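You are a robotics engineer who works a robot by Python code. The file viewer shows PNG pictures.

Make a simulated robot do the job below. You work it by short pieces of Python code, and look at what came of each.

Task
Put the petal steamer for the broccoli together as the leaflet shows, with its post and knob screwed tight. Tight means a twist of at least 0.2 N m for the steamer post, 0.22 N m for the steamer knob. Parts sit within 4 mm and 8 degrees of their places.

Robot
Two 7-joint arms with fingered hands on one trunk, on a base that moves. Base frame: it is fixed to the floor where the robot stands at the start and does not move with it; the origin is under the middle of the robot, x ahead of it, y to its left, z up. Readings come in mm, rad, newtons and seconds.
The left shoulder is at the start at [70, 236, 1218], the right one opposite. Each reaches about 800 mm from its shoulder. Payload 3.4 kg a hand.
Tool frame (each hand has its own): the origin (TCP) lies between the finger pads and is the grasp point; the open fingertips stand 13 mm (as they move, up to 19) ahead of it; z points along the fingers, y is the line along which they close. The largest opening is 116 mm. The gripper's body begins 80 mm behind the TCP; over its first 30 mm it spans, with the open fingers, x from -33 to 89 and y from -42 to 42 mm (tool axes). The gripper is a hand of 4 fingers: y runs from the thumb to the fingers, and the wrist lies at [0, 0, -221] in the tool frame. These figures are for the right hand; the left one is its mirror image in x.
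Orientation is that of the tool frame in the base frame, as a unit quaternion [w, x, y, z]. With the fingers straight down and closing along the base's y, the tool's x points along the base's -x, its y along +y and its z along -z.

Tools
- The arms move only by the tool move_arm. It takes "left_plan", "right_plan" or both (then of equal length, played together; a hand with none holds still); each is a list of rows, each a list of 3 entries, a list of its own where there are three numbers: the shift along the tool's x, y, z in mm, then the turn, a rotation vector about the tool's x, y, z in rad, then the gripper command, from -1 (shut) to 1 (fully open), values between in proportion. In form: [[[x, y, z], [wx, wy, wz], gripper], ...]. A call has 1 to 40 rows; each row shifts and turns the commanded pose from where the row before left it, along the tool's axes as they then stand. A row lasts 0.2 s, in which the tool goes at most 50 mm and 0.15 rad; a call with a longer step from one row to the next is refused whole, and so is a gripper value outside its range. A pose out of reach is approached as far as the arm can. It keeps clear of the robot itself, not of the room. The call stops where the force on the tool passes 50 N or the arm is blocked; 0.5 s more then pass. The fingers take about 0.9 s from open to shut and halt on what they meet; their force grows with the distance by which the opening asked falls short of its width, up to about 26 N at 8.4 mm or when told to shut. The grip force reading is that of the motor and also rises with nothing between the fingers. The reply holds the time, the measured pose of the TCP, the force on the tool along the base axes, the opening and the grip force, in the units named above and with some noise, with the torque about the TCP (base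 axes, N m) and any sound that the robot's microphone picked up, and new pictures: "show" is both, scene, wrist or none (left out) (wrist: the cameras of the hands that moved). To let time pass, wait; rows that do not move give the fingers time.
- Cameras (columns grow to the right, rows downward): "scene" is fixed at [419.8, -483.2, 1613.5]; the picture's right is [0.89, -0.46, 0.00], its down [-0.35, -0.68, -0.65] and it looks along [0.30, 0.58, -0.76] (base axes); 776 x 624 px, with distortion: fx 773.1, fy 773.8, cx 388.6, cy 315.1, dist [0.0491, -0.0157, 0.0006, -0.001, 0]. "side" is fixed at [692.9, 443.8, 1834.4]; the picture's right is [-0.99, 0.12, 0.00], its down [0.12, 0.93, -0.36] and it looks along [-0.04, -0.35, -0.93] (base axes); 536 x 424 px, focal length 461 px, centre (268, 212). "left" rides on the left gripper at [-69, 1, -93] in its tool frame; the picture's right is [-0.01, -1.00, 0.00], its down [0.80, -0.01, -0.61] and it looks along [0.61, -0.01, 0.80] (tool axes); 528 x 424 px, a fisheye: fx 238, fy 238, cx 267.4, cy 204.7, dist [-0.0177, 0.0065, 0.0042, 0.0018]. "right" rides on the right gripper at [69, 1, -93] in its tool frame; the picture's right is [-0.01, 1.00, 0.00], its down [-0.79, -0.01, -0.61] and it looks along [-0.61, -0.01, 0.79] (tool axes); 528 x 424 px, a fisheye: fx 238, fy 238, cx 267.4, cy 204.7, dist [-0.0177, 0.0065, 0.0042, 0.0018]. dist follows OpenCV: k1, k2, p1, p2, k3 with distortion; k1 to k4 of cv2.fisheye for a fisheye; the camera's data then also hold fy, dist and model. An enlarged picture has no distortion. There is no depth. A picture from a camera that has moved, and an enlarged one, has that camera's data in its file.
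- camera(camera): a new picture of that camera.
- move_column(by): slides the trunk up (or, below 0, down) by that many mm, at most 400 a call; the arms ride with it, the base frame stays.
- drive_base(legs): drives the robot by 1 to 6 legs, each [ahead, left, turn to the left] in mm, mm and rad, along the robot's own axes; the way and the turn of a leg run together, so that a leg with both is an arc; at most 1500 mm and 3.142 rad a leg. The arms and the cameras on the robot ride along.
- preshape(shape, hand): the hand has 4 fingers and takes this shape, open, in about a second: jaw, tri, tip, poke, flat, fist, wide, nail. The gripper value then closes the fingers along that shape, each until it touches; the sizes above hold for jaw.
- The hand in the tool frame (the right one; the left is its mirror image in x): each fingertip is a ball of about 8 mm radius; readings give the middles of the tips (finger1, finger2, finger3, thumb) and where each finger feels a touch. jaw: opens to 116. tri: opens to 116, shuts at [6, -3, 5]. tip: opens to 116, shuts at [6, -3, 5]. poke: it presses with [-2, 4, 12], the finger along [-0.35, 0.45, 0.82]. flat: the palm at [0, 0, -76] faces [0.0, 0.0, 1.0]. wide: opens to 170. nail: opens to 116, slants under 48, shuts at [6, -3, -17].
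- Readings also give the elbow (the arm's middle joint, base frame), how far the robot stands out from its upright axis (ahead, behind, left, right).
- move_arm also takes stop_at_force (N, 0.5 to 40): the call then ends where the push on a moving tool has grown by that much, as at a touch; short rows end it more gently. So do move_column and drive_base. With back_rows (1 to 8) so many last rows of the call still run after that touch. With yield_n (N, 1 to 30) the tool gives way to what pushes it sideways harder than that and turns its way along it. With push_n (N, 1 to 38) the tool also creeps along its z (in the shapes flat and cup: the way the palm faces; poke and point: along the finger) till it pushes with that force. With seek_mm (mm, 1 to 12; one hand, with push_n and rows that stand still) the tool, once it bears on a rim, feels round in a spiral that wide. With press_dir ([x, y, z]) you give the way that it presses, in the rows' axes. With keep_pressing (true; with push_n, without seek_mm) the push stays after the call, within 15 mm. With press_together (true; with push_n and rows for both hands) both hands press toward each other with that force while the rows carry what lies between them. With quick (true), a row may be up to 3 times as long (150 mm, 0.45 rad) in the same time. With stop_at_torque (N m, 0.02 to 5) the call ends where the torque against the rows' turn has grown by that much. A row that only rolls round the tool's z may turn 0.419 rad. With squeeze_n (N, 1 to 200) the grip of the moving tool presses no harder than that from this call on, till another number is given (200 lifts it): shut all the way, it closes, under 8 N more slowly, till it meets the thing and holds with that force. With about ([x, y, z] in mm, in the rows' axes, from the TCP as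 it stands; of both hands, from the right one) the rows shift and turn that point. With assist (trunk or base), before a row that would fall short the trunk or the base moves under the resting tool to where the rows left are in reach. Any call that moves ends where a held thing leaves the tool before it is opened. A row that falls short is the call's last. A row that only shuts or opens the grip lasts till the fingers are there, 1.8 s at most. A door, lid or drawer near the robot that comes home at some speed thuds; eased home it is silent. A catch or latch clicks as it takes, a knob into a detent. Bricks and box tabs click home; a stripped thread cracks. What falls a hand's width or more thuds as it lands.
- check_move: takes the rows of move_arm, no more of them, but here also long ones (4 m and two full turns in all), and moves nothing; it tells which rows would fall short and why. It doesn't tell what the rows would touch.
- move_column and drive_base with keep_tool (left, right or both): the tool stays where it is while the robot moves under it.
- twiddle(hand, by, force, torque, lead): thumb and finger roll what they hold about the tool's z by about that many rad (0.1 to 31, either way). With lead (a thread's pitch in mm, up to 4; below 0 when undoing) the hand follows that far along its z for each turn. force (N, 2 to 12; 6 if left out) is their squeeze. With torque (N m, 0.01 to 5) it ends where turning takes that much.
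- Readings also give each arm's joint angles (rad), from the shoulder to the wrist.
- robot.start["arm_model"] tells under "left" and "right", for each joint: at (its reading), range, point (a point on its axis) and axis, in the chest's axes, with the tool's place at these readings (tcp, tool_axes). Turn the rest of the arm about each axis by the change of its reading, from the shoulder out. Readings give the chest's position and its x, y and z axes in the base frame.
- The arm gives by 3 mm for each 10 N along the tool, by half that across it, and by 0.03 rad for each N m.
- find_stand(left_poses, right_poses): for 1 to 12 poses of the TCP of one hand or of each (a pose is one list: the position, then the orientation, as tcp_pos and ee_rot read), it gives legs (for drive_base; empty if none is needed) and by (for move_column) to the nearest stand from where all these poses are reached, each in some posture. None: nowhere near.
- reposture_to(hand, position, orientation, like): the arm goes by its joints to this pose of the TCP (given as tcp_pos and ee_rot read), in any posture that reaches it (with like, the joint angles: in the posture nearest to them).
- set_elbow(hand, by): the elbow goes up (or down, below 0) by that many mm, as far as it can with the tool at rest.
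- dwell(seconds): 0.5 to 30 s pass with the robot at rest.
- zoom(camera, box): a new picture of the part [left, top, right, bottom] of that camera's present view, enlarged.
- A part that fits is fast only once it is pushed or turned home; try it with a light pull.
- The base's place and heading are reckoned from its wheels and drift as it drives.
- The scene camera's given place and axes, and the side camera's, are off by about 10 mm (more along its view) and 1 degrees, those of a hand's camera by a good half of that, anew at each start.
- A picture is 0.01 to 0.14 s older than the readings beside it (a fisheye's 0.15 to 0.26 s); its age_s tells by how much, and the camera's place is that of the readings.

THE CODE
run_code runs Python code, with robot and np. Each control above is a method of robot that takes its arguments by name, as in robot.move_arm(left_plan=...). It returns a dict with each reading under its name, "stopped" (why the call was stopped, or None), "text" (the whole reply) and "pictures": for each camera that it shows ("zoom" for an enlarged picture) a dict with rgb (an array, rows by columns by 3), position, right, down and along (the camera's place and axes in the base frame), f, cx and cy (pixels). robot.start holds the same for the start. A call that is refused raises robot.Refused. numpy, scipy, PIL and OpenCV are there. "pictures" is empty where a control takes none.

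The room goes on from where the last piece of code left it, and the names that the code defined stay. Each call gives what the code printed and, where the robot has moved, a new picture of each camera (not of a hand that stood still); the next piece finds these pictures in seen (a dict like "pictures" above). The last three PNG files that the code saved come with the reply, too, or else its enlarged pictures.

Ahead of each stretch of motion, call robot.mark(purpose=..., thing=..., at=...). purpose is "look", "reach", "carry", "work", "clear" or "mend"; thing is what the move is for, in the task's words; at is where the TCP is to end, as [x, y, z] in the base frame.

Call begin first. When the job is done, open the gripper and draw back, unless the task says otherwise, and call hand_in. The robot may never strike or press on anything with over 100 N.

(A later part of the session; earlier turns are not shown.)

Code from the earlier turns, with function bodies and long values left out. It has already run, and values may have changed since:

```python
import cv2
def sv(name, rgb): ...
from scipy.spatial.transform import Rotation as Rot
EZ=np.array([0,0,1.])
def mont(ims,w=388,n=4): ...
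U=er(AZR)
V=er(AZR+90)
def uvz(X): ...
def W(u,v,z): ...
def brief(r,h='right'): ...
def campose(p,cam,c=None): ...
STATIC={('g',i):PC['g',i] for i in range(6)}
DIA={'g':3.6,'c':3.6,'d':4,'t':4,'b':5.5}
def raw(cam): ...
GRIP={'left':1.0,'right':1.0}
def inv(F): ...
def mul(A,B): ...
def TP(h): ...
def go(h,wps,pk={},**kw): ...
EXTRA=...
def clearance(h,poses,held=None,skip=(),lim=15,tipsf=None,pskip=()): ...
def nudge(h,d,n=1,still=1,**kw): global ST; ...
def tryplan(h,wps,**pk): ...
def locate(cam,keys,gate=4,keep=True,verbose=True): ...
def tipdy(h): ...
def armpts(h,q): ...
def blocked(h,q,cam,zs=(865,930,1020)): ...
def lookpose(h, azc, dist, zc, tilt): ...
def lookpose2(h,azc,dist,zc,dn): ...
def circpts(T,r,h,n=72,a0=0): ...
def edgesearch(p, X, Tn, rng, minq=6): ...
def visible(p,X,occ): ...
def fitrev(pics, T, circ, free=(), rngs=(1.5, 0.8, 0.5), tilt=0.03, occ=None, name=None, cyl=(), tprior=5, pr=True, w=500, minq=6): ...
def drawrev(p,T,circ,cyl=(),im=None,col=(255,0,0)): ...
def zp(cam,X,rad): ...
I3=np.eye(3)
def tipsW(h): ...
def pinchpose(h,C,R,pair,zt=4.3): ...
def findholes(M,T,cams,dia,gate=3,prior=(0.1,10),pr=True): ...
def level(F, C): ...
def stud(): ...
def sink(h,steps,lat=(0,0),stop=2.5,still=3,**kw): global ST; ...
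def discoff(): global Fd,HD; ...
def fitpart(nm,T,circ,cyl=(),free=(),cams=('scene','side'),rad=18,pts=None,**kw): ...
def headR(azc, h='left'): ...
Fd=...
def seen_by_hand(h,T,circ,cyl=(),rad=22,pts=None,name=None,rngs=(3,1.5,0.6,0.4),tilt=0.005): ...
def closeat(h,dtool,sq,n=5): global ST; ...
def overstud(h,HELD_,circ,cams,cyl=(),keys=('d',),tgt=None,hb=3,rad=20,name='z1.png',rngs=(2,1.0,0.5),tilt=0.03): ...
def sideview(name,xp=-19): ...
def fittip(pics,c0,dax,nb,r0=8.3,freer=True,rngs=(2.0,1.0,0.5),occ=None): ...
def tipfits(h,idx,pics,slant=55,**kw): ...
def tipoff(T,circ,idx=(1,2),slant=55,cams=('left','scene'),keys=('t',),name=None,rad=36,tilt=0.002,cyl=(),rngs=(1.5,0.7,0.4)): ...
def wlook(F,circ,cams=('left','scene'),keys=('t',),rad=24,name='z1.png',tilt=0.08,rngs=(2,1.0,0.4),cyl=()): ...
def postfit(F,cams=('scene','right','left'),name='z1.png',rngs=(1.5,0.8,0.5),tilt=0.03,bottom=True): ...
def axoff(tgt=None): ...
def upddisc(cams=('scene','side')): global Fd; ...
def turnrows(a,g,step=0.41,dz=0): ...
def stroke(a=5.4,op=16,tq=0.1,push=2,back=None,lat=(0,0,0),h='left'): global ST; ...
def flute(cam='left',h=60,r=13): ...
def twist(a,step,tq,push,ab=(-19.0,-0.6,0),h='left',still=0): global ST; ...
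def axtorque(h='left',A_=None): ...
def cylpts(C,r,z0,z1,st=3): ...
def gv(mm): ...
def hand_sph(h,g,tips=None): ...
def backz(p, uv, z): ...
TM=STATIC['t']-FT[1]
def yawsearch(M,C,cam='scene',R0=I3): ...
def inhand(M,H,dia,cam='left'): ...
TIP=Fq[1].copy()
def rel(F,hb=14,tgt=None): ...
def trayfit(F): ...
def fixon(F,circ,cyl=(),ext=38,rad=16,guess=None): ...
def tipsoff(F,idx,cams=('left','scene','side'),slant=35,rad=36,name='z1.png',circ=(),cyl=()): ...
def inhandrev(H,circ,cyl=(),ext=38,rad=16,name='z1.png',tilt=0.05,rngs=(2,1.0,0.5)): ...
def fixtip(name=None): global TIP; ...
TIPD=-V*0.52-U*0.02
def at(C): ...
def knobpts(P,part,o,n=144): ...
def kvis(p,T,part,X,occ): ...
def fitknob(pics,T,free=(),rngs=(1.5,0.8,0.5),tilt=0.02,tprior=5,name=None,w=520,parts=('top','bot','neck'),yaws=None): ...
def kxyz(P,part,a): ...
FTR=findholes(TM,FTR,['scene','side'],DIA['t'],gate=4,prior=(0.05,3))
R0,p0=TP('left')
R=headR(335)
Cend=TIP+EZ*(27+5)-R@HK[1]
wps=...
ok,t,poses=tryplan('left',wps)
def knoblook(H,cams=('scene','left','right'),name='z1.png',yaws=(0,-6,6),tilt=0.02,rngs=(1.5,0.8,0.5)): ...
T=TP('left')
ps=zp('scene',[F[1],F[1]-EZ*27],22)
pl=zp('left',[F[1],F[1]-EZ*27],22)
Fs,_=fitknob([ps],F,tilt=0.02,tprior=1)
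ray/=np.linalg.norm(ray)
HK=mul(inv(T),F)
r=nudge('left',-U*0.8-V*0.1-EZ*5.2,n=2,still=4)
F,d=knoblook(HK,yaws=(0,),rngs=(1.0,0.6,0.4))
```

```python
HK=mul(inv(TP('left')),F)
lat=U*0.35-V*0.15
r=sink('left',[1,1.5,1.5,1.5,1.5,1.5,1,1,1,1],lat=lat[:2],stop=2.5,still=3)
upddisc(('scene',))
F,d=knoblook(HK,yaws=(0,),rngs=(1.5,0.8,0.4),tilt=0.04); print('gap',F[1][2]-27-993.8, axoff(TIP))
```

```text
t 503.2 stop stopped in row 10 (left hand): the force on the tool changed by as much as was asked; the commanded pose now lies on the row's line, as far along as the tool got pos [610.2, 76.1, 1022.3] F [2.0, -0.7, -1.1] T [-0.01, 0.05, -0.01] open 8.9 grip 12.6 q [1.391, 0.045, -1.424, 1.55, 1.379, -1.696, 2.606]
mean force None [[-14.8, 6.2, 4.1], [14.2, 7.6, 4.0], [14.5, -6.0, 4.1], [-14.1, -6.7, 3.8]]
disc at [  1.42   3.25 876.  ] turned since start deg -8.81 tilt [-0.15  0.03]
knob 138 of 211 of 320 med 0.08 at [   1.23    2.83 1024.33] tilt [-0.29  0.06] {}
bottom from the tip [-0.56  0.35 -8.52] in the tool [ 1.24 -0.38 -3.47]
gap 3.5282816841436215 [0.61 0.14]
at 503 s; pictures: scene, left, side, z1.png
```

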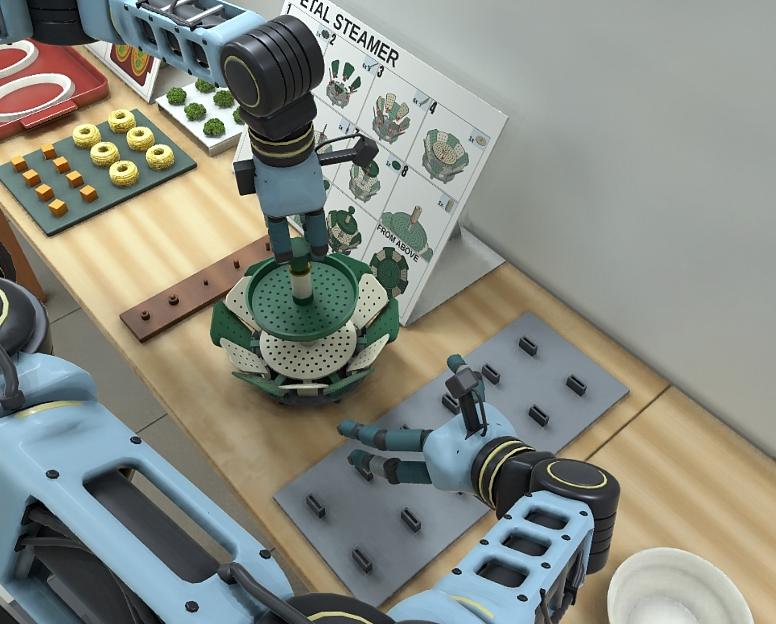

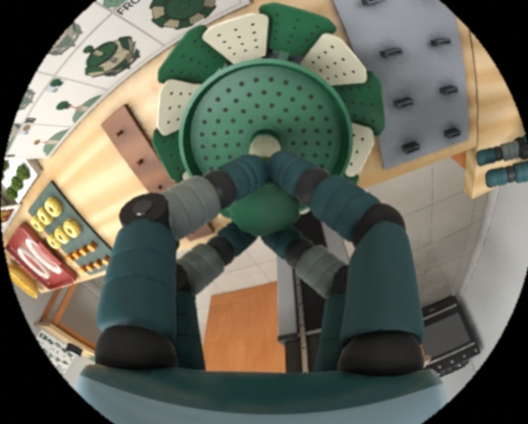

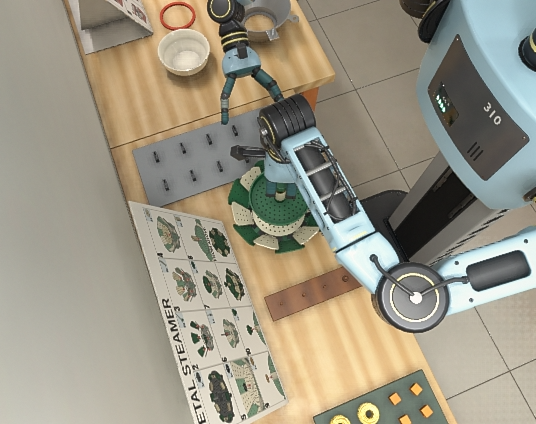

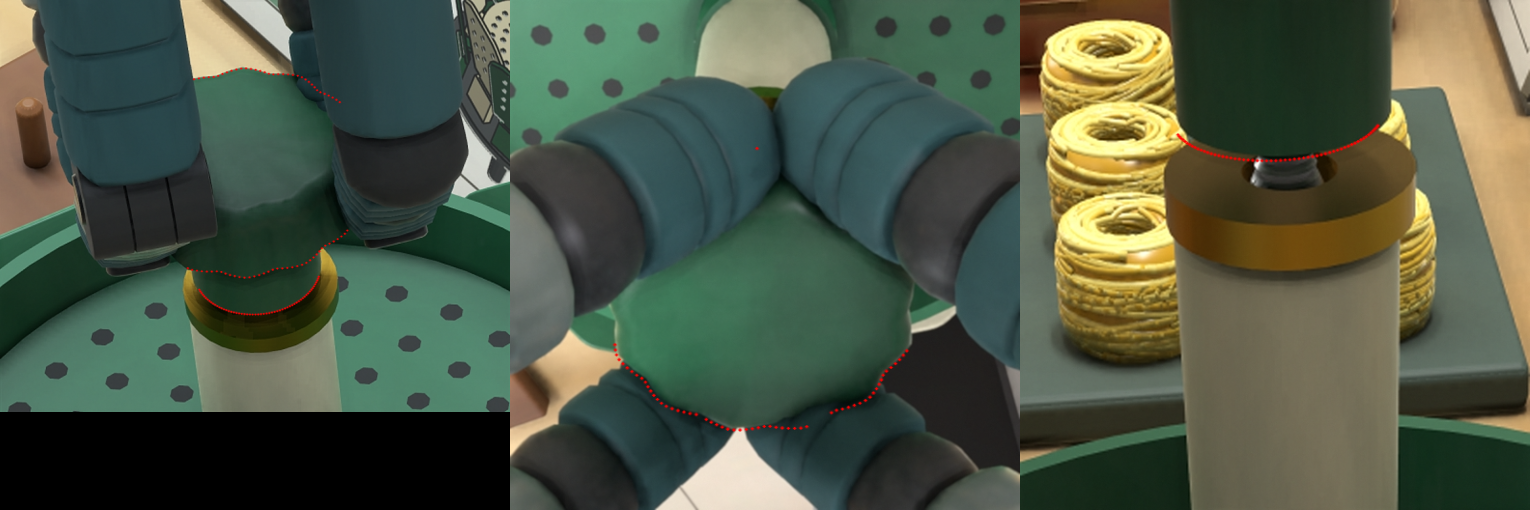

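```python
def updtray():
    global FTR
    raw('scene'); raw('side'); FTR=findholes(TM,FTR,['scene','side'],DIA['t'],gate=4,prior=(0.05,2),pr=False); STATIC['t']=TM@FTR[0].T+FTR[1]
    print('tray at',uvz(FTR[1]).round(2),'yaw %.2f'%np.degrees(np.arctan2(FTR[0][1,0],FTR[0][0,0])),'tilt',np.degrees([FTR[0][:,2]@U,FTR[0][:,2]@V]).round(2))
def gap(g0,name='z1.png'):
    try: locate('right',['d'],4,keep=False,verbose=False)
    except Exception: print('no fix right')
    Cw=np.r_[(Fd[1]+TIPD)[:2],993.8]; p=zp('right',Cw,16)
    F,C,_=fitrev([p],(I3,Cw),[[11.96,0,'near'],[11.96,-3,'near']],cyl=[[10.96,-14,-5]],rngs=(1.5,0.8,0.4),tilt=0.003,tprior=1.5,pr=False)
    F2,C2,_=fitrev([p],(I3,F[1]+EZ*g0),[[9.75,0,'near']],cyl=[[9.75,3,10]],rngs=(0.8,0.5,0.3),tilt=0.003,tprior=1.0,pr=False)
    ray=F2[1]-campose(p,'right')[1]; ray/=np.linalg.norm(ray); s=((F[1]-F2[1])[:2]@ray[:2])/(ray[:2]@ray[:2]); g=(F2[1]+ray*s-F[1])[2]
    print('gap %.2f'%g)
    if name: sv(name,cv2.resize(drawrev(p,F2,C2,im=drawrev(p,F,C)),None,fx=1.3,fy=1.3))
    return g
g_=gap(3.7,None); updtray()
robot.mark(purpose='work',thing='steamer knob',at=[float(x) for x in TP('left')[1]-EZ*4])
r=robot.move_arm(left_plan=turnrows(5.3,-1)+[[[0,0,0],[0,0,0],-1]]*2,push_n=1.5,stop_at_torque=0.1); ST=r; brief(r,'left'); raw('left'); print(r['left_fingertips'],r.get('left_touch'),r.get('left_mean force'))
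upddisc(('scene',)); updtray(); g_=gap(g_-0.85)
```

```text
gap 3.71
tray at [  1.07   2.88 953.04] yaw 37.19 tilt [-0.13  0.03]
t 506.7 stop None pos [609.4, 76.8, 1022.4] F [-0.1, 0.3, -0.2] T [0.0, -0.02, 0.02] open 8.8 grip 12.6 q [1.47, 0.049, -1.504, 1.543, 1.464, -1.627, -2.683]
[[-18.5, 5.2, 0.6], [19.2, 9.8, 3.8], [18.7, -5.8, 1.7], [-19.2, -8.7, 2.5]] [[-15.2, 4.3, 3.7], [13.9, 7.8, 3.5], [15.3, -6.2, 4.0], [-15.7, -6.7, 3.8]] [1.32, 1.09, 1.12]
disc at [  1.28   3.98 875.28] turned since start deg -12.23 tilt [-0.27 -0.72]
tray at [  0.85   2.85 952.94] yaw 33.52 tilt [0.02 0.03]
gap 2.96
at 507 s; pictures: scene, left, side, z1.png
```

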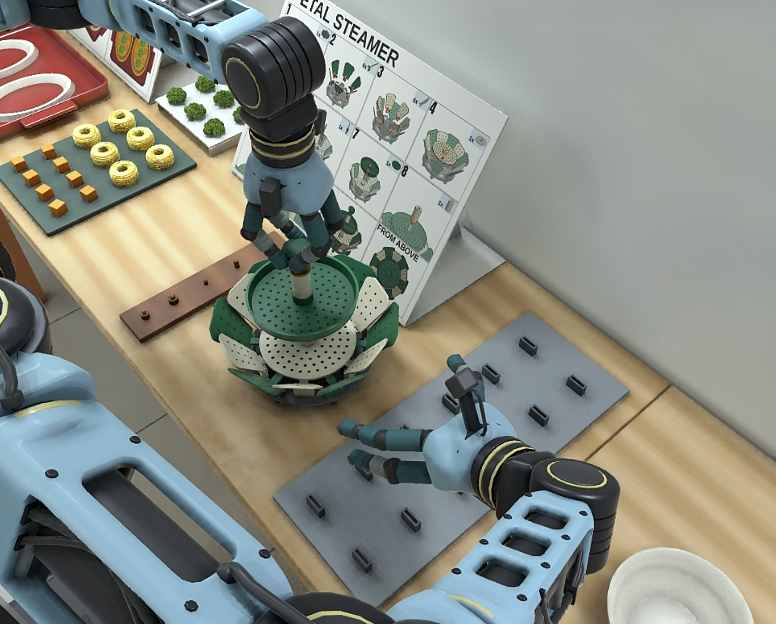

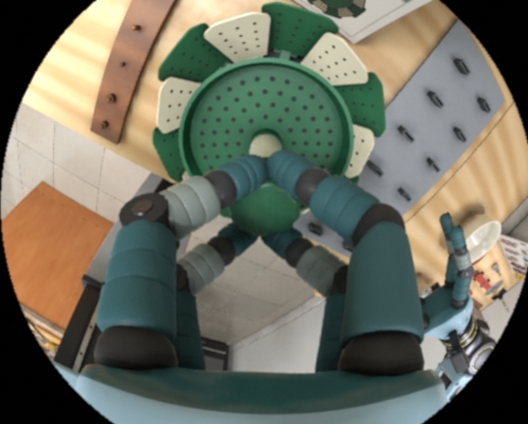

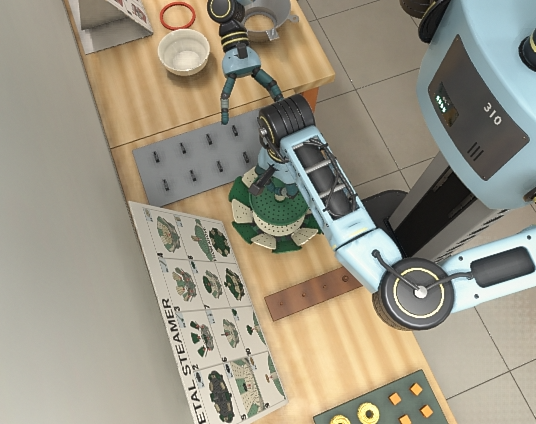

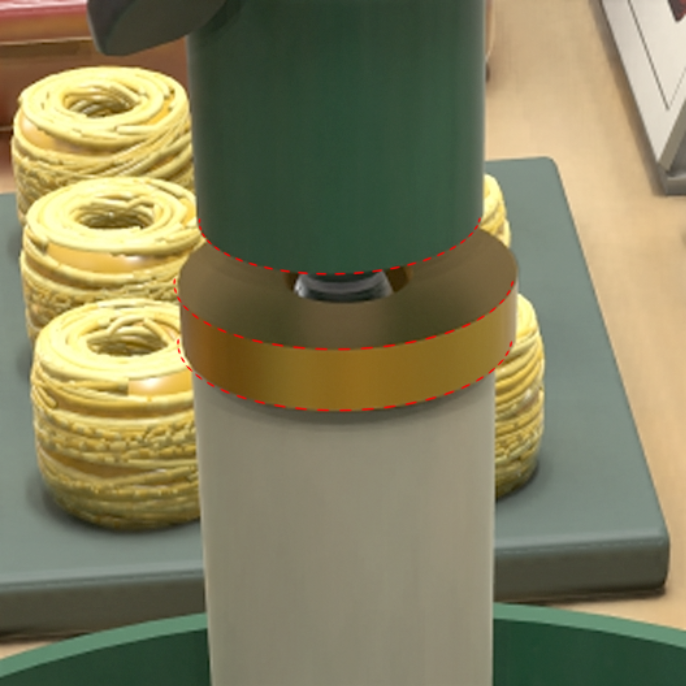

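```python
def kstroke(a=5.4,op=34,tq=0.1,push=6,back=None,dz=0,sq=14,h='left'):
    global ST
    back=a if back is None else back
    rows=[[[0,0,dz],[0,0,0],gv(op)]]+[[[0,0,0],[0,0,0],gv(op)]]*(dz!=0)+turnrows(-back,gv(op))+[[[0,0,0],[0,0,0],-1]]
    r=robot.move_arm(left_plan=rows,squeeze_n=sq); ST=r; GRIP[h]=-1; brief(r,h); print(r.get('left_touch'))
    if r['stopped']: return r
    r=robot.move_arm(left_plan=[[[0,0,0],[0,0,0],-1]]+turnrows(a,-1)+[[[0,0,0],[0,0,0],-1]]*1,push_n=push,stop_at_torque=tq); ST=r; brief(r,h); raw(h); print(r['left_fingertips'],r.get('left_touch'))
    for l in r['text'].split('\n'):
        if 'sound' in l or 'heard' in l: print(l)
    return r
def kheight():
    try: locate('left',['t'],4,keep=False,verbose=False)
    except Exception: print('no fix left')
    R,p=TP('left'); top=np.r_[FTR[1][:2],993.8+g_+27]; print('knob top in the tool',(R.T@(top-p)).round(2))
r=kstroke(5.4)
upddisc(('scene','side')); updtray(); g_=gap(g_-0.85); kheight()
```

```text
t 512.5 stop None pos [608.5, 78.4, 1021.0] F [-1.8, -0.4, 0.2] T [0.01, -0.03, -0.01] open 13.5 grip 9.5 q [1.25, 0.016, -1.292, 1.555, 1.225, -1.822, 2.676]
[[-15.1, 9.6, 4.0], [14.2, 6.7, 3.5], [13.6, -6.1, 3.6], [-13.6, -12.4, 3.8]]
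t 516.6 stop None pos [608.6, 79.0, 1019.1] F [-1.3, 2.5, 4.0] T [0.07, 0.02, 0.04] open 13.2 grip 13.8 q [1.442, 0.049, -1.484, 1.543, 1.436, -1.648, -2.688]
[[-19.0, 11.6, 3.9], [19.3, 5.8, 3.2], [18.9, -8.6, 3.3], [-18.9, -14.8, 3.5]] [[-14.0, 9.5, 4.3], [13.3, 5.5, 4.3], [13.3, -6.2, 3.6], [-14.8, -10.5, 4.0]]
disc at [  1.85   5.13 876.15] turned since start deg -16.03 tilt [-0.04 -0.06]
tray at [  1.8    4.57 952.91] yaw 30.18 tilt [0.07 0.02]
gap 2.17
knob top in the tool [-1.02 -0.83 -5.08]
at 517 s; pictures: scene, left, side, z1.png
```

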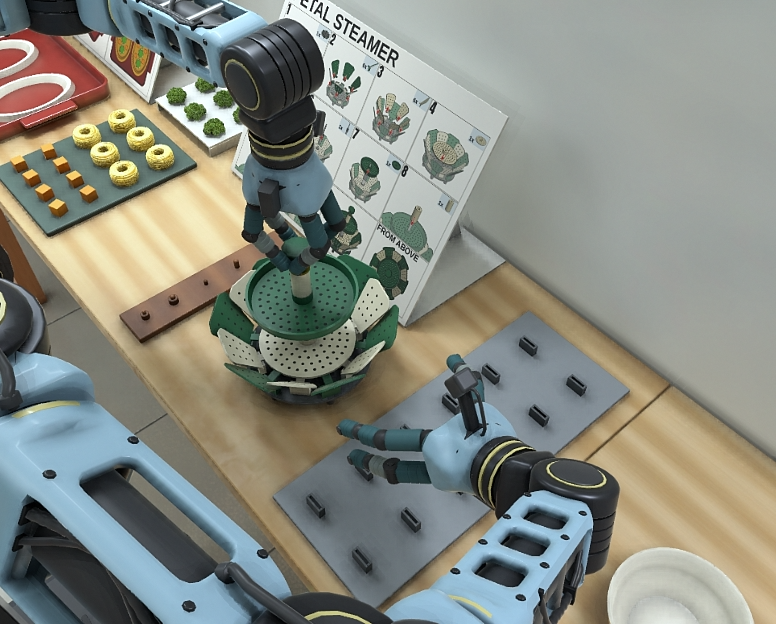

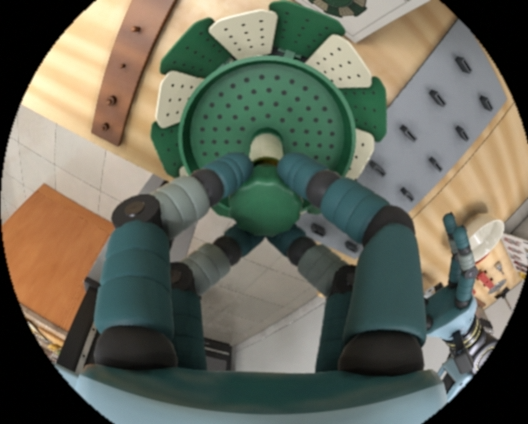

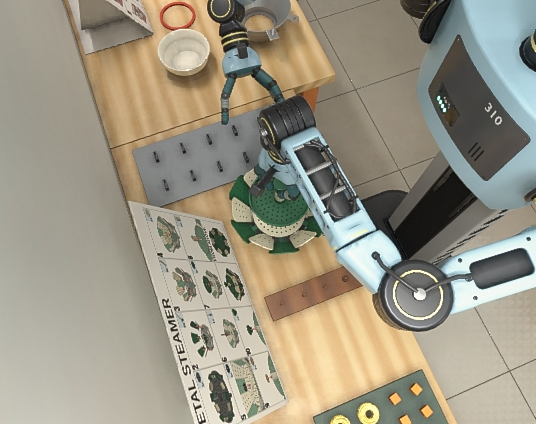

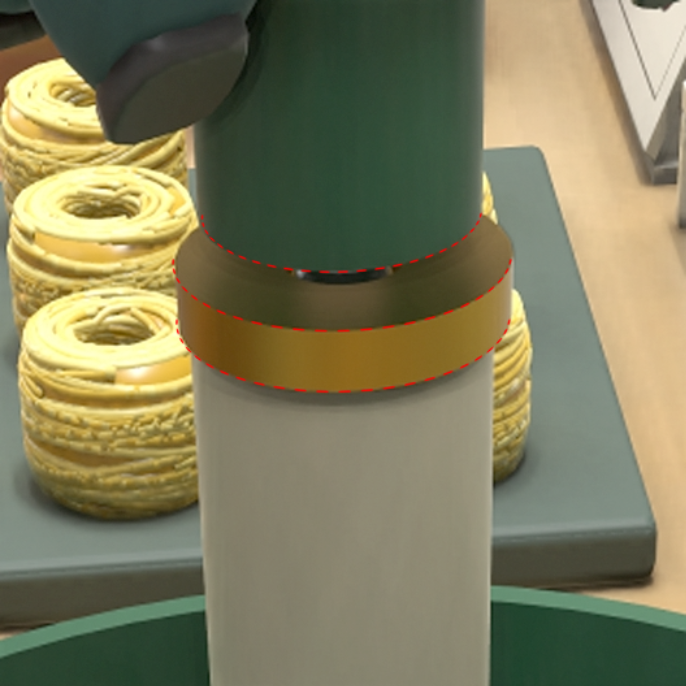

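```python
def kback(back,dz,op=34):
    global ST
    rows=[[[0,0,0],[0,0,0],gv(op)]]+turnrows(-back,gv(op),dz=dz)+[[[0,0,0],[0,0,0],gv(op)]]*2
    r=robot.move_arm(left_plan=rows); ST=r; GRIP['left']=gv(op); brief(r,'left'); raw('left')
    upddisc(('scene','side')); updtray(); locate('left',['t'],4,keep=False,verbose=False)
    R,p=TP('left'); top=np.r_[(Fd[1]+TIPD)[:2],993.8+g_+27]; e=R.T@(top-p); print('knob top in the tool',e.round(2)); return e
e=kback(5.4,-2.5)
Fk,_=fitknob([zp(c,TP('left')[1]-EZ*10,26) for c in ('left','scene')],(I3,np.r_[(Fd[1]+TIPD)[:2],993.8+g_+27]),tilt=0.003,yaws=[0,6,12,18,24],rngs=(1.0,0.6,0.4),name='z1.png',w=600)
print(mul(inv(TP('left')),Fk)[1].round(2))
```

```text
t 521.4 stop None pos [607.7, 77.9, 1019.1] F [-0.6, -0.1, 0.3] T [0.01, -0.04, -0.03] open 35.7 grip 0.1 q [1.297, 0.028, -1.337, 1.553, 1.278, -1.777, 2.691]
disc at [  1.84   5.07 876.21] turned since start deg -16.02 tilt [0.02 0.  ]
tray at [  1.84   4.55 952.92] yaw 30.14 tilt [0.06 0.05]
knob top in the tool [-0.69  1.09 -4.62]
knob 216 of 261 of 271 med 0.06 at [   2.03    4.56 1022.78] tilt [0.04 0.  ] {}
[-0.89  1.18 -4.43]
at 521 s; pictures: scene, left, side, z1.png
```

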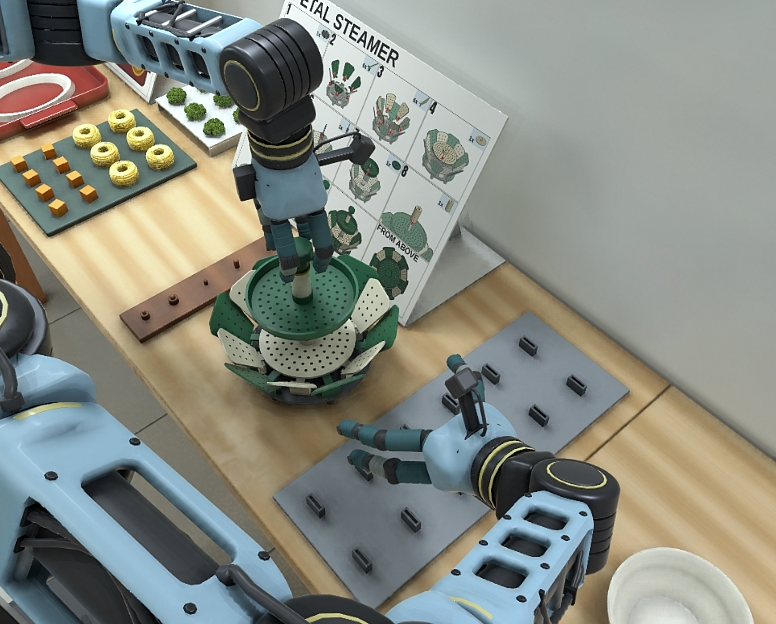

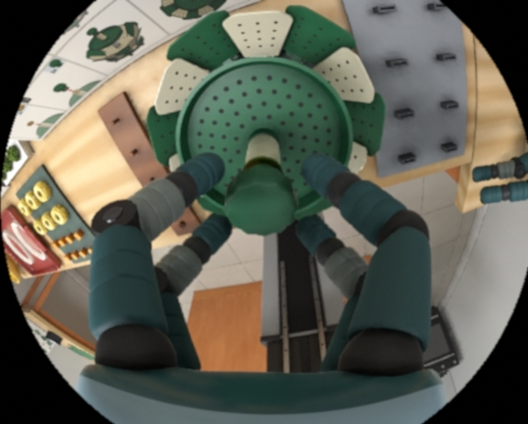

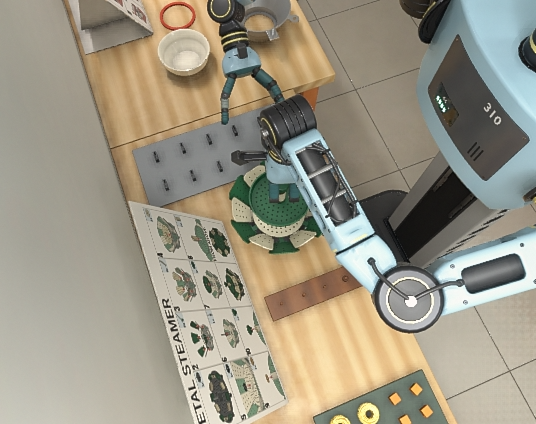

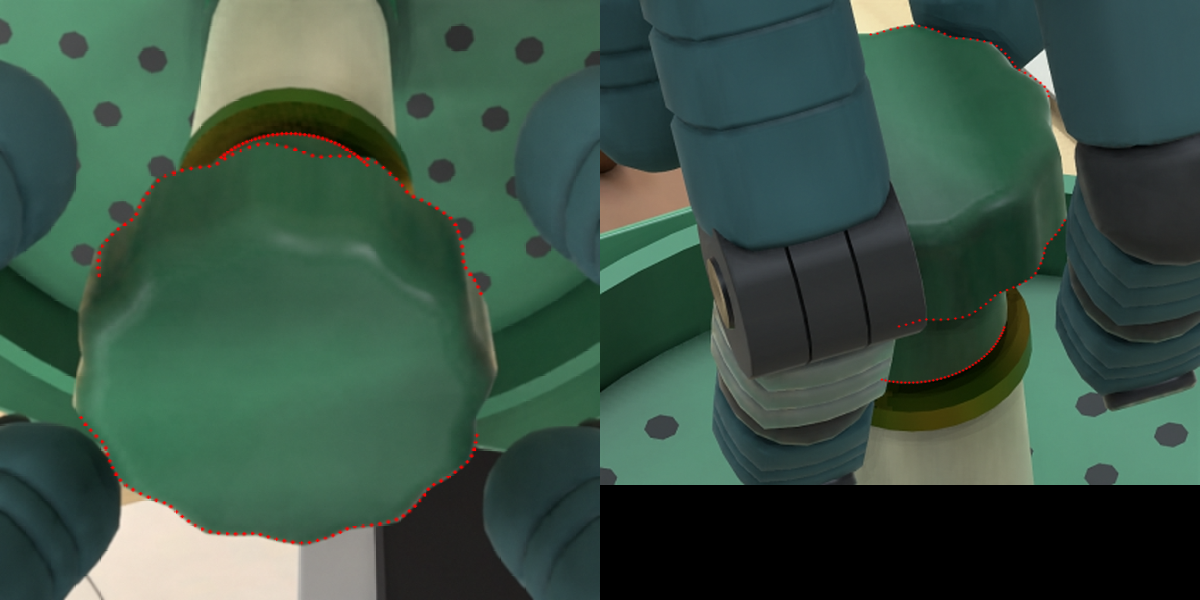

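```python
def kfwd(e,a=5.4,push=10,tq=0.1,sq=16,rows_=None):
    global ST
    c=[float(0.8*(e[0]-0.5)),float(0.8*(e[1]+0.15)),float(e[2]+1.3)]
    r=robot.move_arm(left_plan=[[c,[0,0,0],GRIP['left']],[[0,0,0],[0,0,0],-1]],squeeze_n=sq); ST=r; GRIP['left']=-1; brief(r,'left'); print(r['left_fingertips'],r.get('left_touch'))
    if r['stopped']: return r
    r=robot.move_arm(left_plan=[[[0,0,0],[0,0,0],-1]]*2+(rows_ or turnrows(a,-1))+[[[0,0,0],[0,0,0],-1]]*1,push_n=push,stop_at_torque=tq); ST=r; brief(r,'left'); raw('left'); print(r['left_fingertips'],r.get('left_touch'))
    for l in r['text'].split('\n'):
        if 'sound' in l or 'heard' in l: print(l)
    return r
r=kfwd(np.array([-0.89,1.18,-4.43]))
upddisc(('scene','side')); updtray(); g_=gap(g_-0.85); kheight()
```

```text
t 523.2 stop None pos [608.4, 79.5, 1023.1] F [-0.6, 0.8, 0.4] T [-0.03, 0.0, -0.01] open 15.7 grip 7.2 q [1.3, 0.033, -1.332, 1.557, 1.281, -1.784, 2.69]
[[-18.3, 17.1, 4.5], [19.0, 11.1, 5.1], [18.9, -13.5, 4.9], [-19.4, -17.4, 3.5]] [[-13.1, 12.4, 4.6], [13.5, 7.0, 6.1], [12.6, -8.7, 5.1], [-14.2, -12.4, 5.5]]
t 527.3 stop None pos [607.0, 79.3, 1020.2] F [-1.7, 0.1, 10.6] T [0.01, 0.01, 0.03] open 13.9 grip 15.8 q [1.452, 0.052, -1.492, 1.546, 1.443, -1.639, -2.684]
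[[-17.9, 13.2, 2.6], [19.4, 6.2, 2.2], [19.2, -6.3, 2.7], [-19.1, -12.7, 2.8]] [[-15.0, 10.4, 3.1], [14.0, 3.4, 2.4], [14.2, -4.3, 3.2], [-14.9, -9.6, 3.2]]
disc at [  0.8    6.47 876.18] turned since start deg -18.19 tilt [-0.03  0.01]
tray at [  0.78   5.88 952.91] yaw 28.03 tilt [0.06 0.04]
gap 1.37
knob top in the tool [-0.88 -0.11 -4.16]
at 527 s; pictures: scene, left, side, z1.png
```

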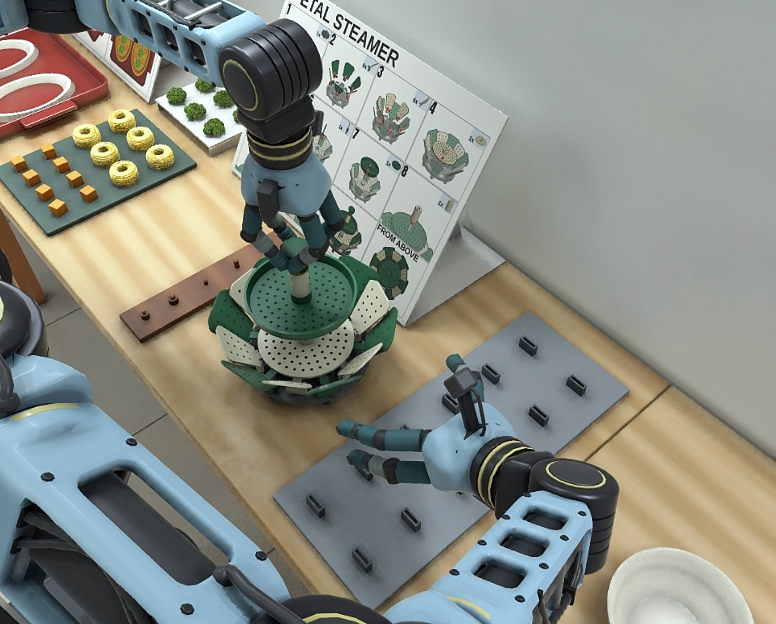

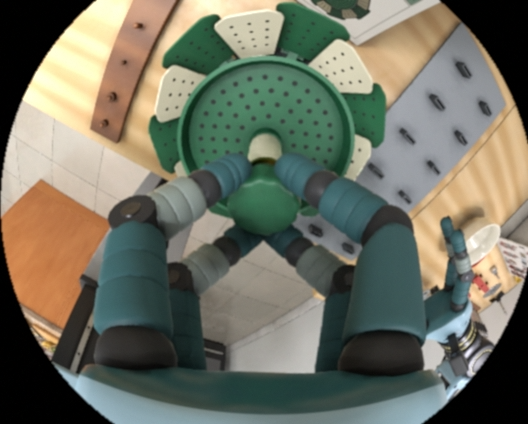

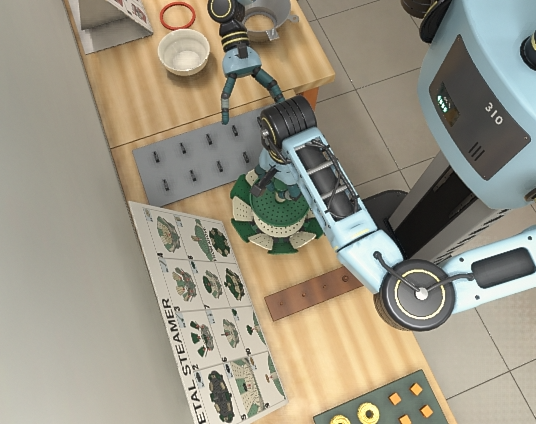

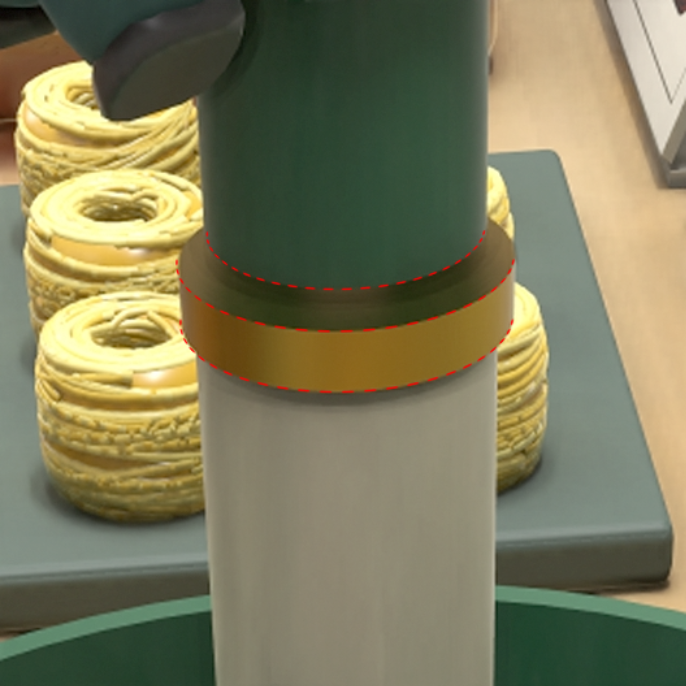

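```python
e=kback(5.4,-4.5)
r=kfwd(e,push=13)
upddisc(('scene','side')); updtray(); g_=gap(g_-0.85); kheight()
```

```text
t 532.2 stop None pos [609.7, 79.2, 1020.0] F [0.7, -0.2, -0.3] T [-0.02, 0.0, -0.01] open 33.6 grip 0.0 q [1.253, 0.017, -1.295, 1.548, 1.229, -1.819, 2.674]
disc at [  0.9    6.41 876.14] turned since start deg -18.12 tilt [ 0.   -0.02]
tray at [  0.79   5.87 952.87] yaw 28.05 tilt [0.02 0.02]
knob top in the tool [ 1.32  0.88 -3.47]
t 534.3 stop None pos [608.7, 80.2, 1020.7] F [-0.4, 0.5, 0.2] T [0.01, -0.04, -0.02] open 9.2 grip 10.9 q [1.253, 0.021, -1.293, 1.555, 1.232, -1.822, 2.674]
[[-18.1, 10.7, 4.5], [19.2, 10.8, 3.6], [18.7, -12.4, 3.9], [-19.3, -12.0, 3.8]] [[-14.1, 8.1, 4.8], [13.8, 7.1, 4.6], [13.8, -7.6, 3.8], [-15.6, -9.0, 5.3]]
t 538.5 stop None pos [607.7, 80.4, 1018.9] F [-1.9, -0.3, 12.6] T [0.04, 0.01, 0.04] open 10.1 grip 15.7 q [1.443, 0.058, -1.489, 1.553, 1.433, -1.639, -2.684]
[[-18.1, 10.7, 4.5], [18.6, 8.8, 4.3], [19.5, -9.9, 3.6], [-18.3, -10.4, 2.7]] [[-14.6, 8.2, 4.2], [14.0, 5.4, 4.3], [14.5, -7.8, 4.6], [-14.9, -8.7, 4.5]]
disc at [  0.4    5.93 876.19] turned since start deg -17.74 tilt [-0.05 -0.  ]
tray at [  0.35   5.35 952.86] yaw 28.49 tilt [0.03 0.  ]
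gap 0.53
knob top in the tool [ 0.12 -0.91 -3.59]
at 539 s; pictures: scene, left, side, z1.png
```

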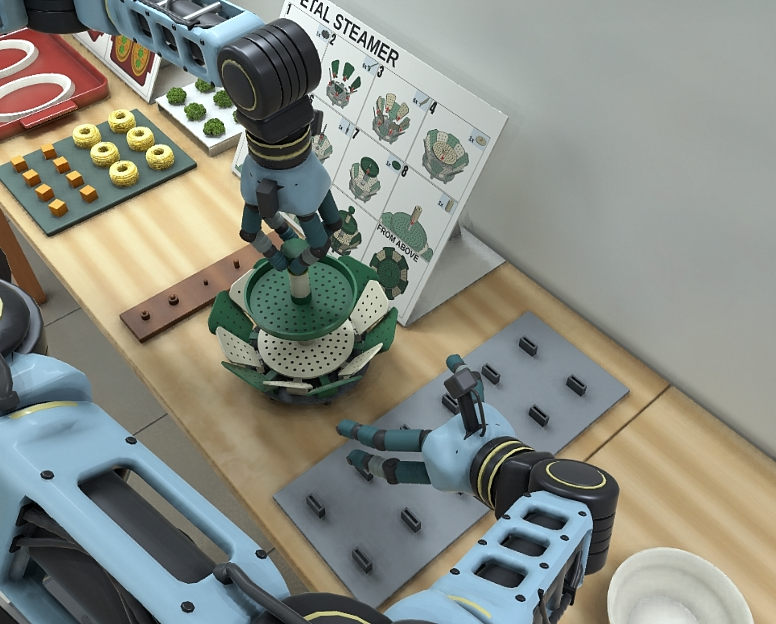

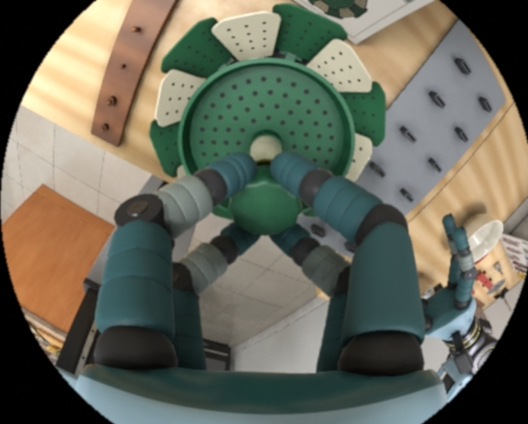

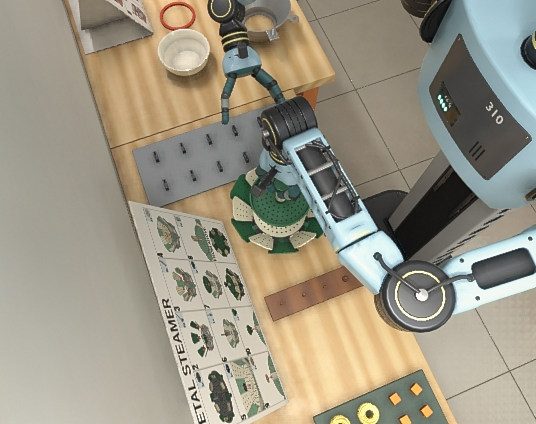

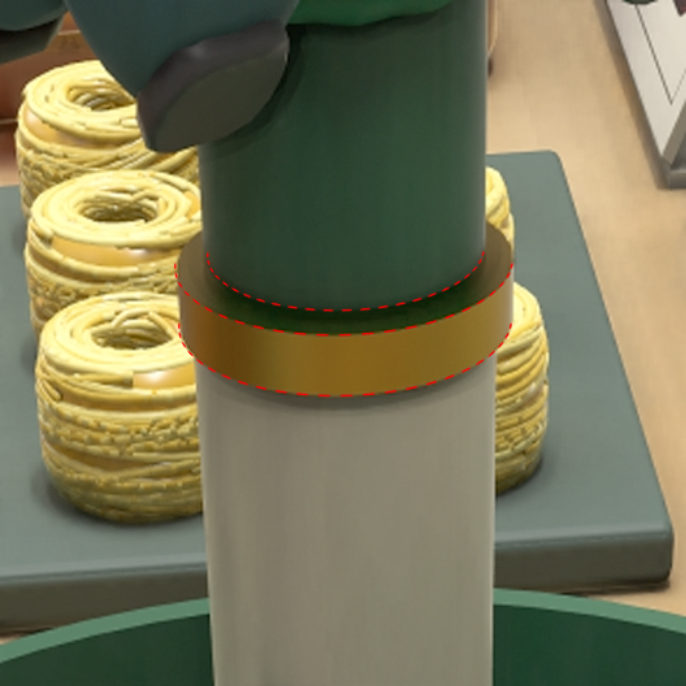

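```python
e=kback(5.5,-5.5)
rows_=[[[0,0,0],[0,0,a],-1] for a in [0.15,0.3,0.38,0.38,0.38,0.38,0.35,0.3,0.25,0.2]+[0.14]*17]
q0=np.array(ST['left_ee_rot'])
r=kfwd(e,push=17,tq=0.15,sq=200,rows_=rows_)
f=lambda q:Rot.from_quat([q[1],q[2],q[3],q[0]])
print('turned',(f(q0).inv()*f(np.array(ST['left_ee_rot']))).as_rotvec()[2]%(2*np.pi), ST['text'].split('\n')[-1][:200])
upddisc(('scene','side')); updtray(); g_=gap(0.1); kheight()
```

```text
t 543.2 stop None pos [610.1, 79.1, 1019.7] F [0.6, -0.3, -0.2] T [0.0, -0.02, -0.01] open 34.4 grip 0.0 q [1.292, 0.028, -1.332, 1.55, 1.276, -1.787, 2.784]
disc at [  0.38   5.93 876.2 ] turned since start deg -17.69 tilt [ 0.01 -0.01]
tray at [  0.34   5.34 952.89] yaw 28.49 tilt [0.02 0.02]
knob top in the tool [ 0.79  0.52 -1.66]
t 544.7 stop None pos [608.7, 81.3, 1021.9] F [0.0, -1.0, 0.1] T [0.02, -0.05, -0.04] open 10.8 grip 18.0 q [1.293, 0.031, -1.33, 1.552, 1.276, -1.787, 2.782]
[[-19.0, 12.7, 4.0], [19.2, 12.5, 3.9], [18.9, -13.5, 4.3], [-19.0, -13.2, 4.1]] [[-13.5, 9.0, 5.4], [14.0, 7.3, 5.5], [12.1, -9.9, 5.0], [-14.8, -9.0, 4.8]]
t 550.9 stop stopped in row 27 (left hand): the torque grew by the amount asked; the commanded pose is now the measured one pos [609.1, 79.9, 1019.0] F [-2.2, -1.0, 1.9] T [0.03, 0.03, -0.04] open 10.5 grip 26.5 q [1.445, 0.061, -1.487, 1.557, 1.436, -1.639, -2.225]
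[[-18.9, 8.6, 3.2], [18.9, 9.1, 2.4], [19.4, -10.5, 2.7], [-19.8, -7.0, 2.0]] [[-15.0, 5.3, 2.8], [14.4, 6.6, 3.6], [15.0, -7.8, 2.9], [-16.3, -4.7, 1.8]]
turned 5.039387036394189 stopped in row 27 (left hand): the torque grew by the amount asked; the commanded pose is now the measured one
disc at [  0.7    5.88 876.2 ] turned since start deg -17.73 tilt [ 0.02 -0.01]
tray at [  0.68   5.3  952.86] yaw 28.20 tilt [0.03 0.02]
gap 0.01
knob top in the tool [ 0.55 -0.78 -4.03]
at 551 s; pictures: scene, left, side, z1.png
```

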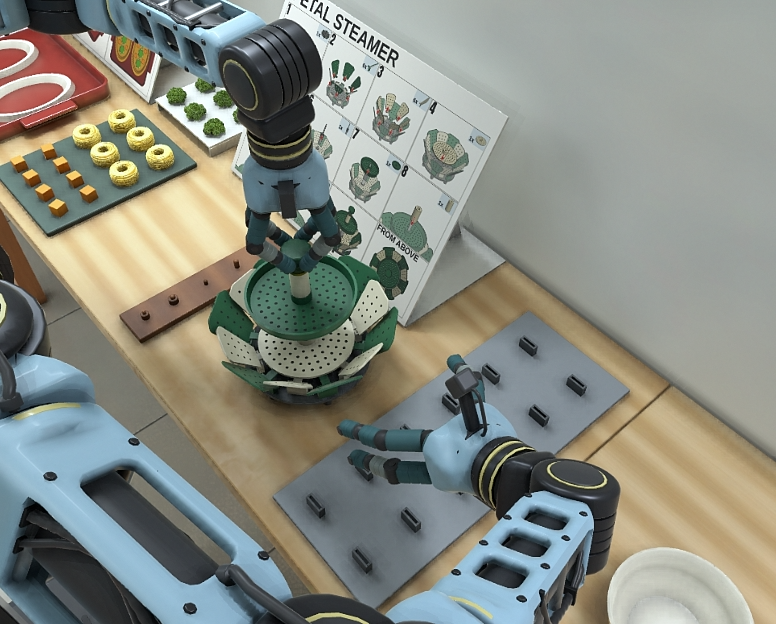

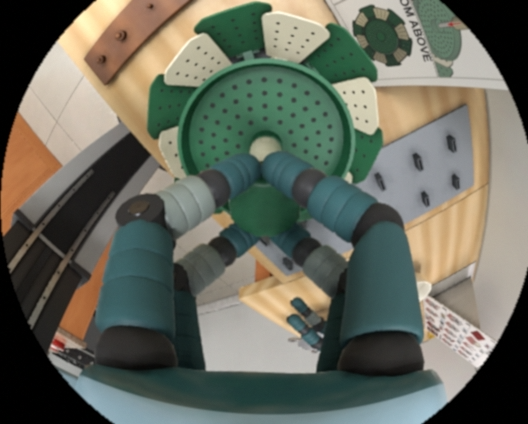

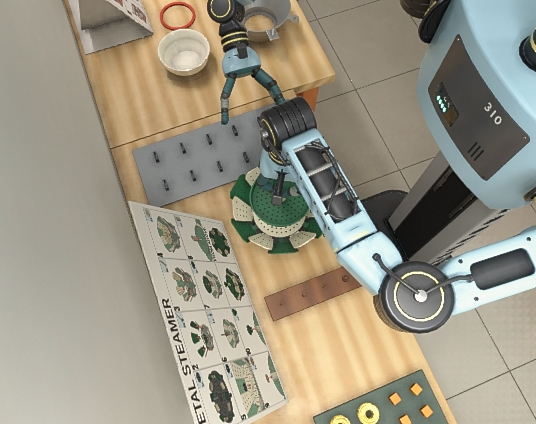

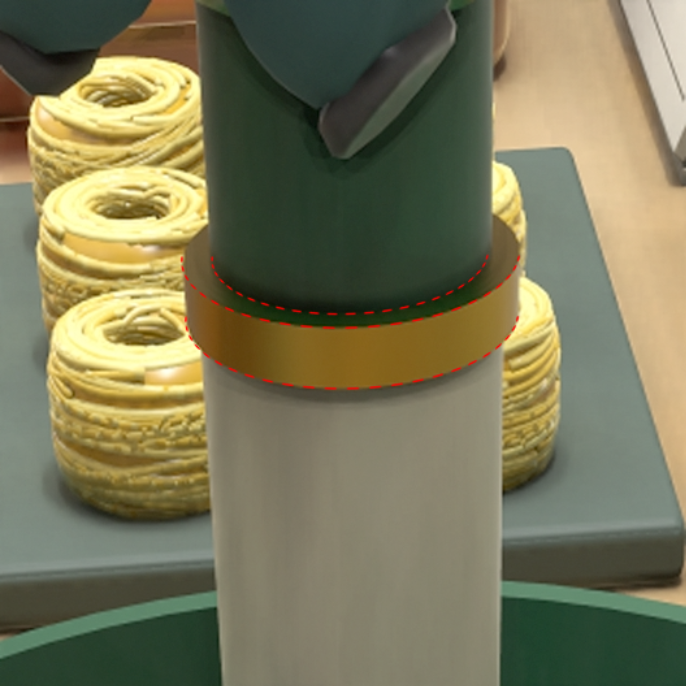

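```python
def kflute():
    raw('left'); locate('left',['t'],6,keep=False,verbose=False); return zp('left',np.r_[(Fd[1]+TIPD)[:2],1020.8],22)
pA=kflute()
r=twist(0.4,0.05,0.36,18,ab=(0,0,0),still=4)
upddisc(('scene','side')); updtray(); pB=kflute(); print('torque about the axis',axtorque(A_=Fd[1]+TIPD), r.get('left_touch'))
sv('z1.png',mont([pA['rgb'],pB['rgb']],600,2))
```

```text
t 554.6 stop None pos [608.3, 80.5, 1017.0] F [0.0, 1.5, 19.2] T [0.01, 0.04, 0.28] open 10.3 grip 25.8 q [1.449, 0.059, -1.497, 1.553, 1.436, -1.628, -2.616]
hand turned deg 22.5 [[-18.9, 8.6, 3.2], [19.0, 8.4, 1.8], [18.9, -11.2, 3.1], [-20.4, -6.0, 2.1]]
[]
disc at [  0.71   5.86 876.2 ] turned since start deg -17.74 tilt [ 0.01 -0.02]
tray at [  0.69   5.28 952.83] yaw 27.78 tilt [ 0.03 -0.03]
torque about the axis 0.27950391114677314 [[-15.5, 6.1, 2.8], [14.0, 6.4, 2.6], [15.0, -8.1, 2.6], [-15.7, -4.9, 1.3]]
at 555 s; pictures: scene, left, side, z1.png
```

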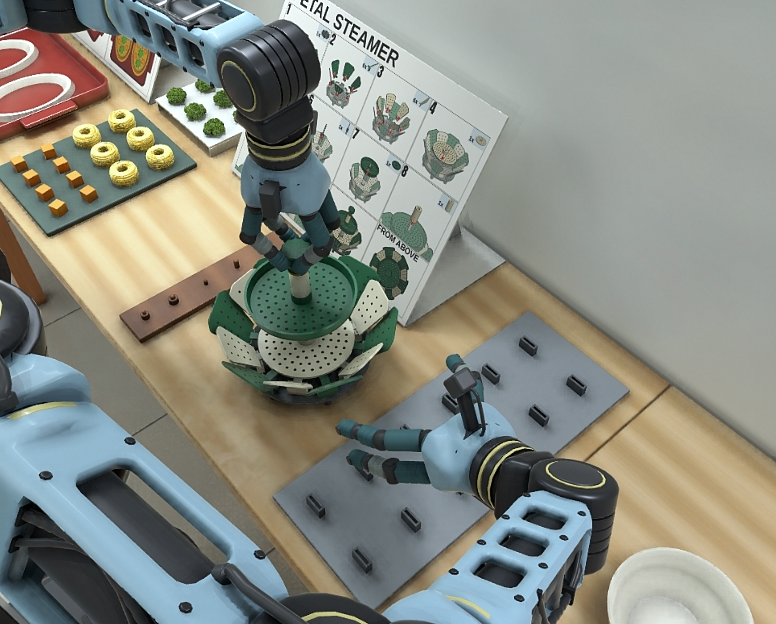

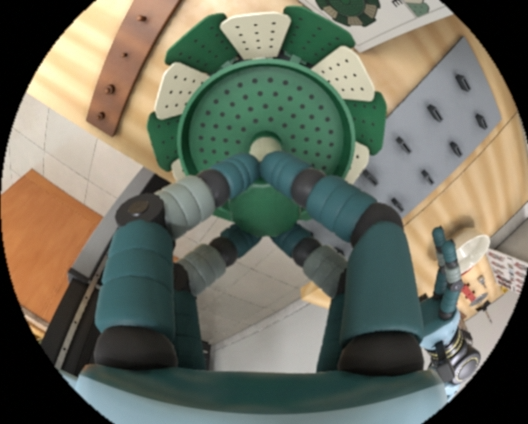

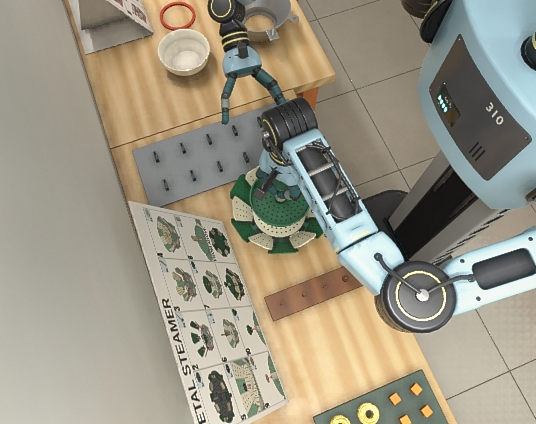

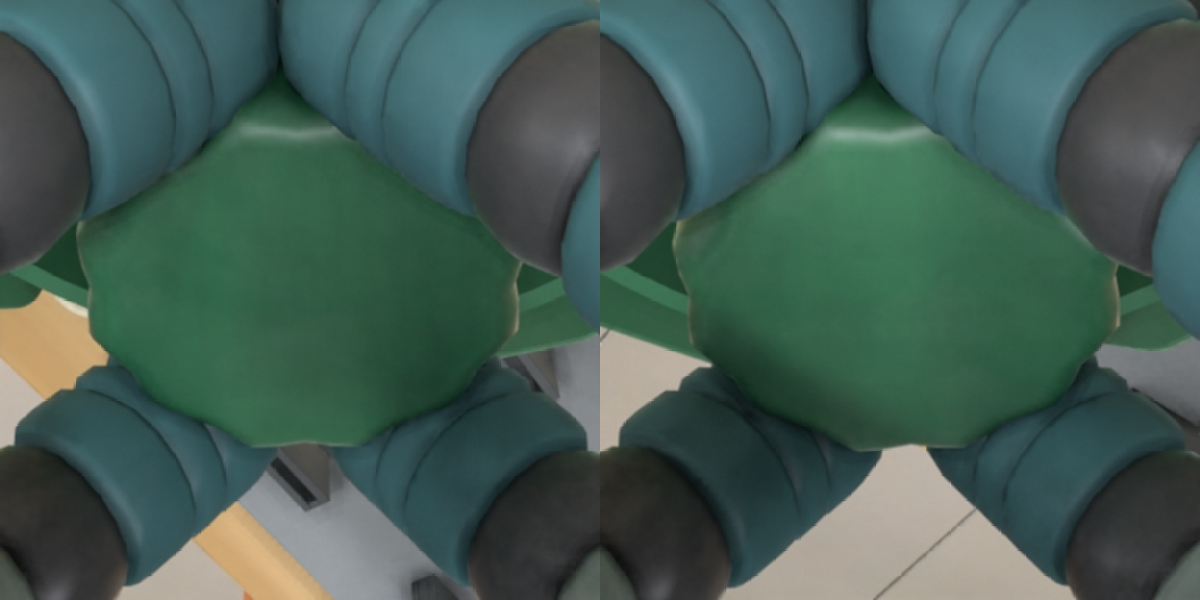

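```python
pA=pB
r=twist(0.18,0.045,0.13,18,ab=(0,0,0))
upddisc(('scene','side')); updtray(); pB=kflute(); print('torque about the axis',axtorque(A_=Fd[1]+TIPD), r.get('left_touch'))
sv('z1.png',mont([pA['rgb'],pB['rgb']],600,2))
```

```text
t 555.9 stop None pos [608.4, 80.5, 1017.0] F [-0.7, 1.6, 16.1] T [0.06, 0.03, 0.34] open 10.4 grip 26.4 q [1.452, 0.059, -1.499, 1.552, 1.44, -1.627, -2.794]
hand turned deg 10.0 [[-18.9, 8.6, 3.2], [19.0, 8.4, 1.8], [18.9, -11.2, 3.1], [-20.4, -6.0, 2.1]]
[]
disc at [  0.72   5.85 876.2 ] turned since start deg -17.76 tilt [ 0.01 -0.02]
tray at [  0.7    5.26 952.85] yaw 27.52 tilt [0.04 0.  ]
torque about the axis 0.3404731212097175 [[-15.7, 7.7, 3.3], [15.4, 5.7, 2.3], [15.1, -7.8, 3.3], [-15.9, -4.2, 1.6]]
at 556 s; pictures: scene, left, side, z1.png
```

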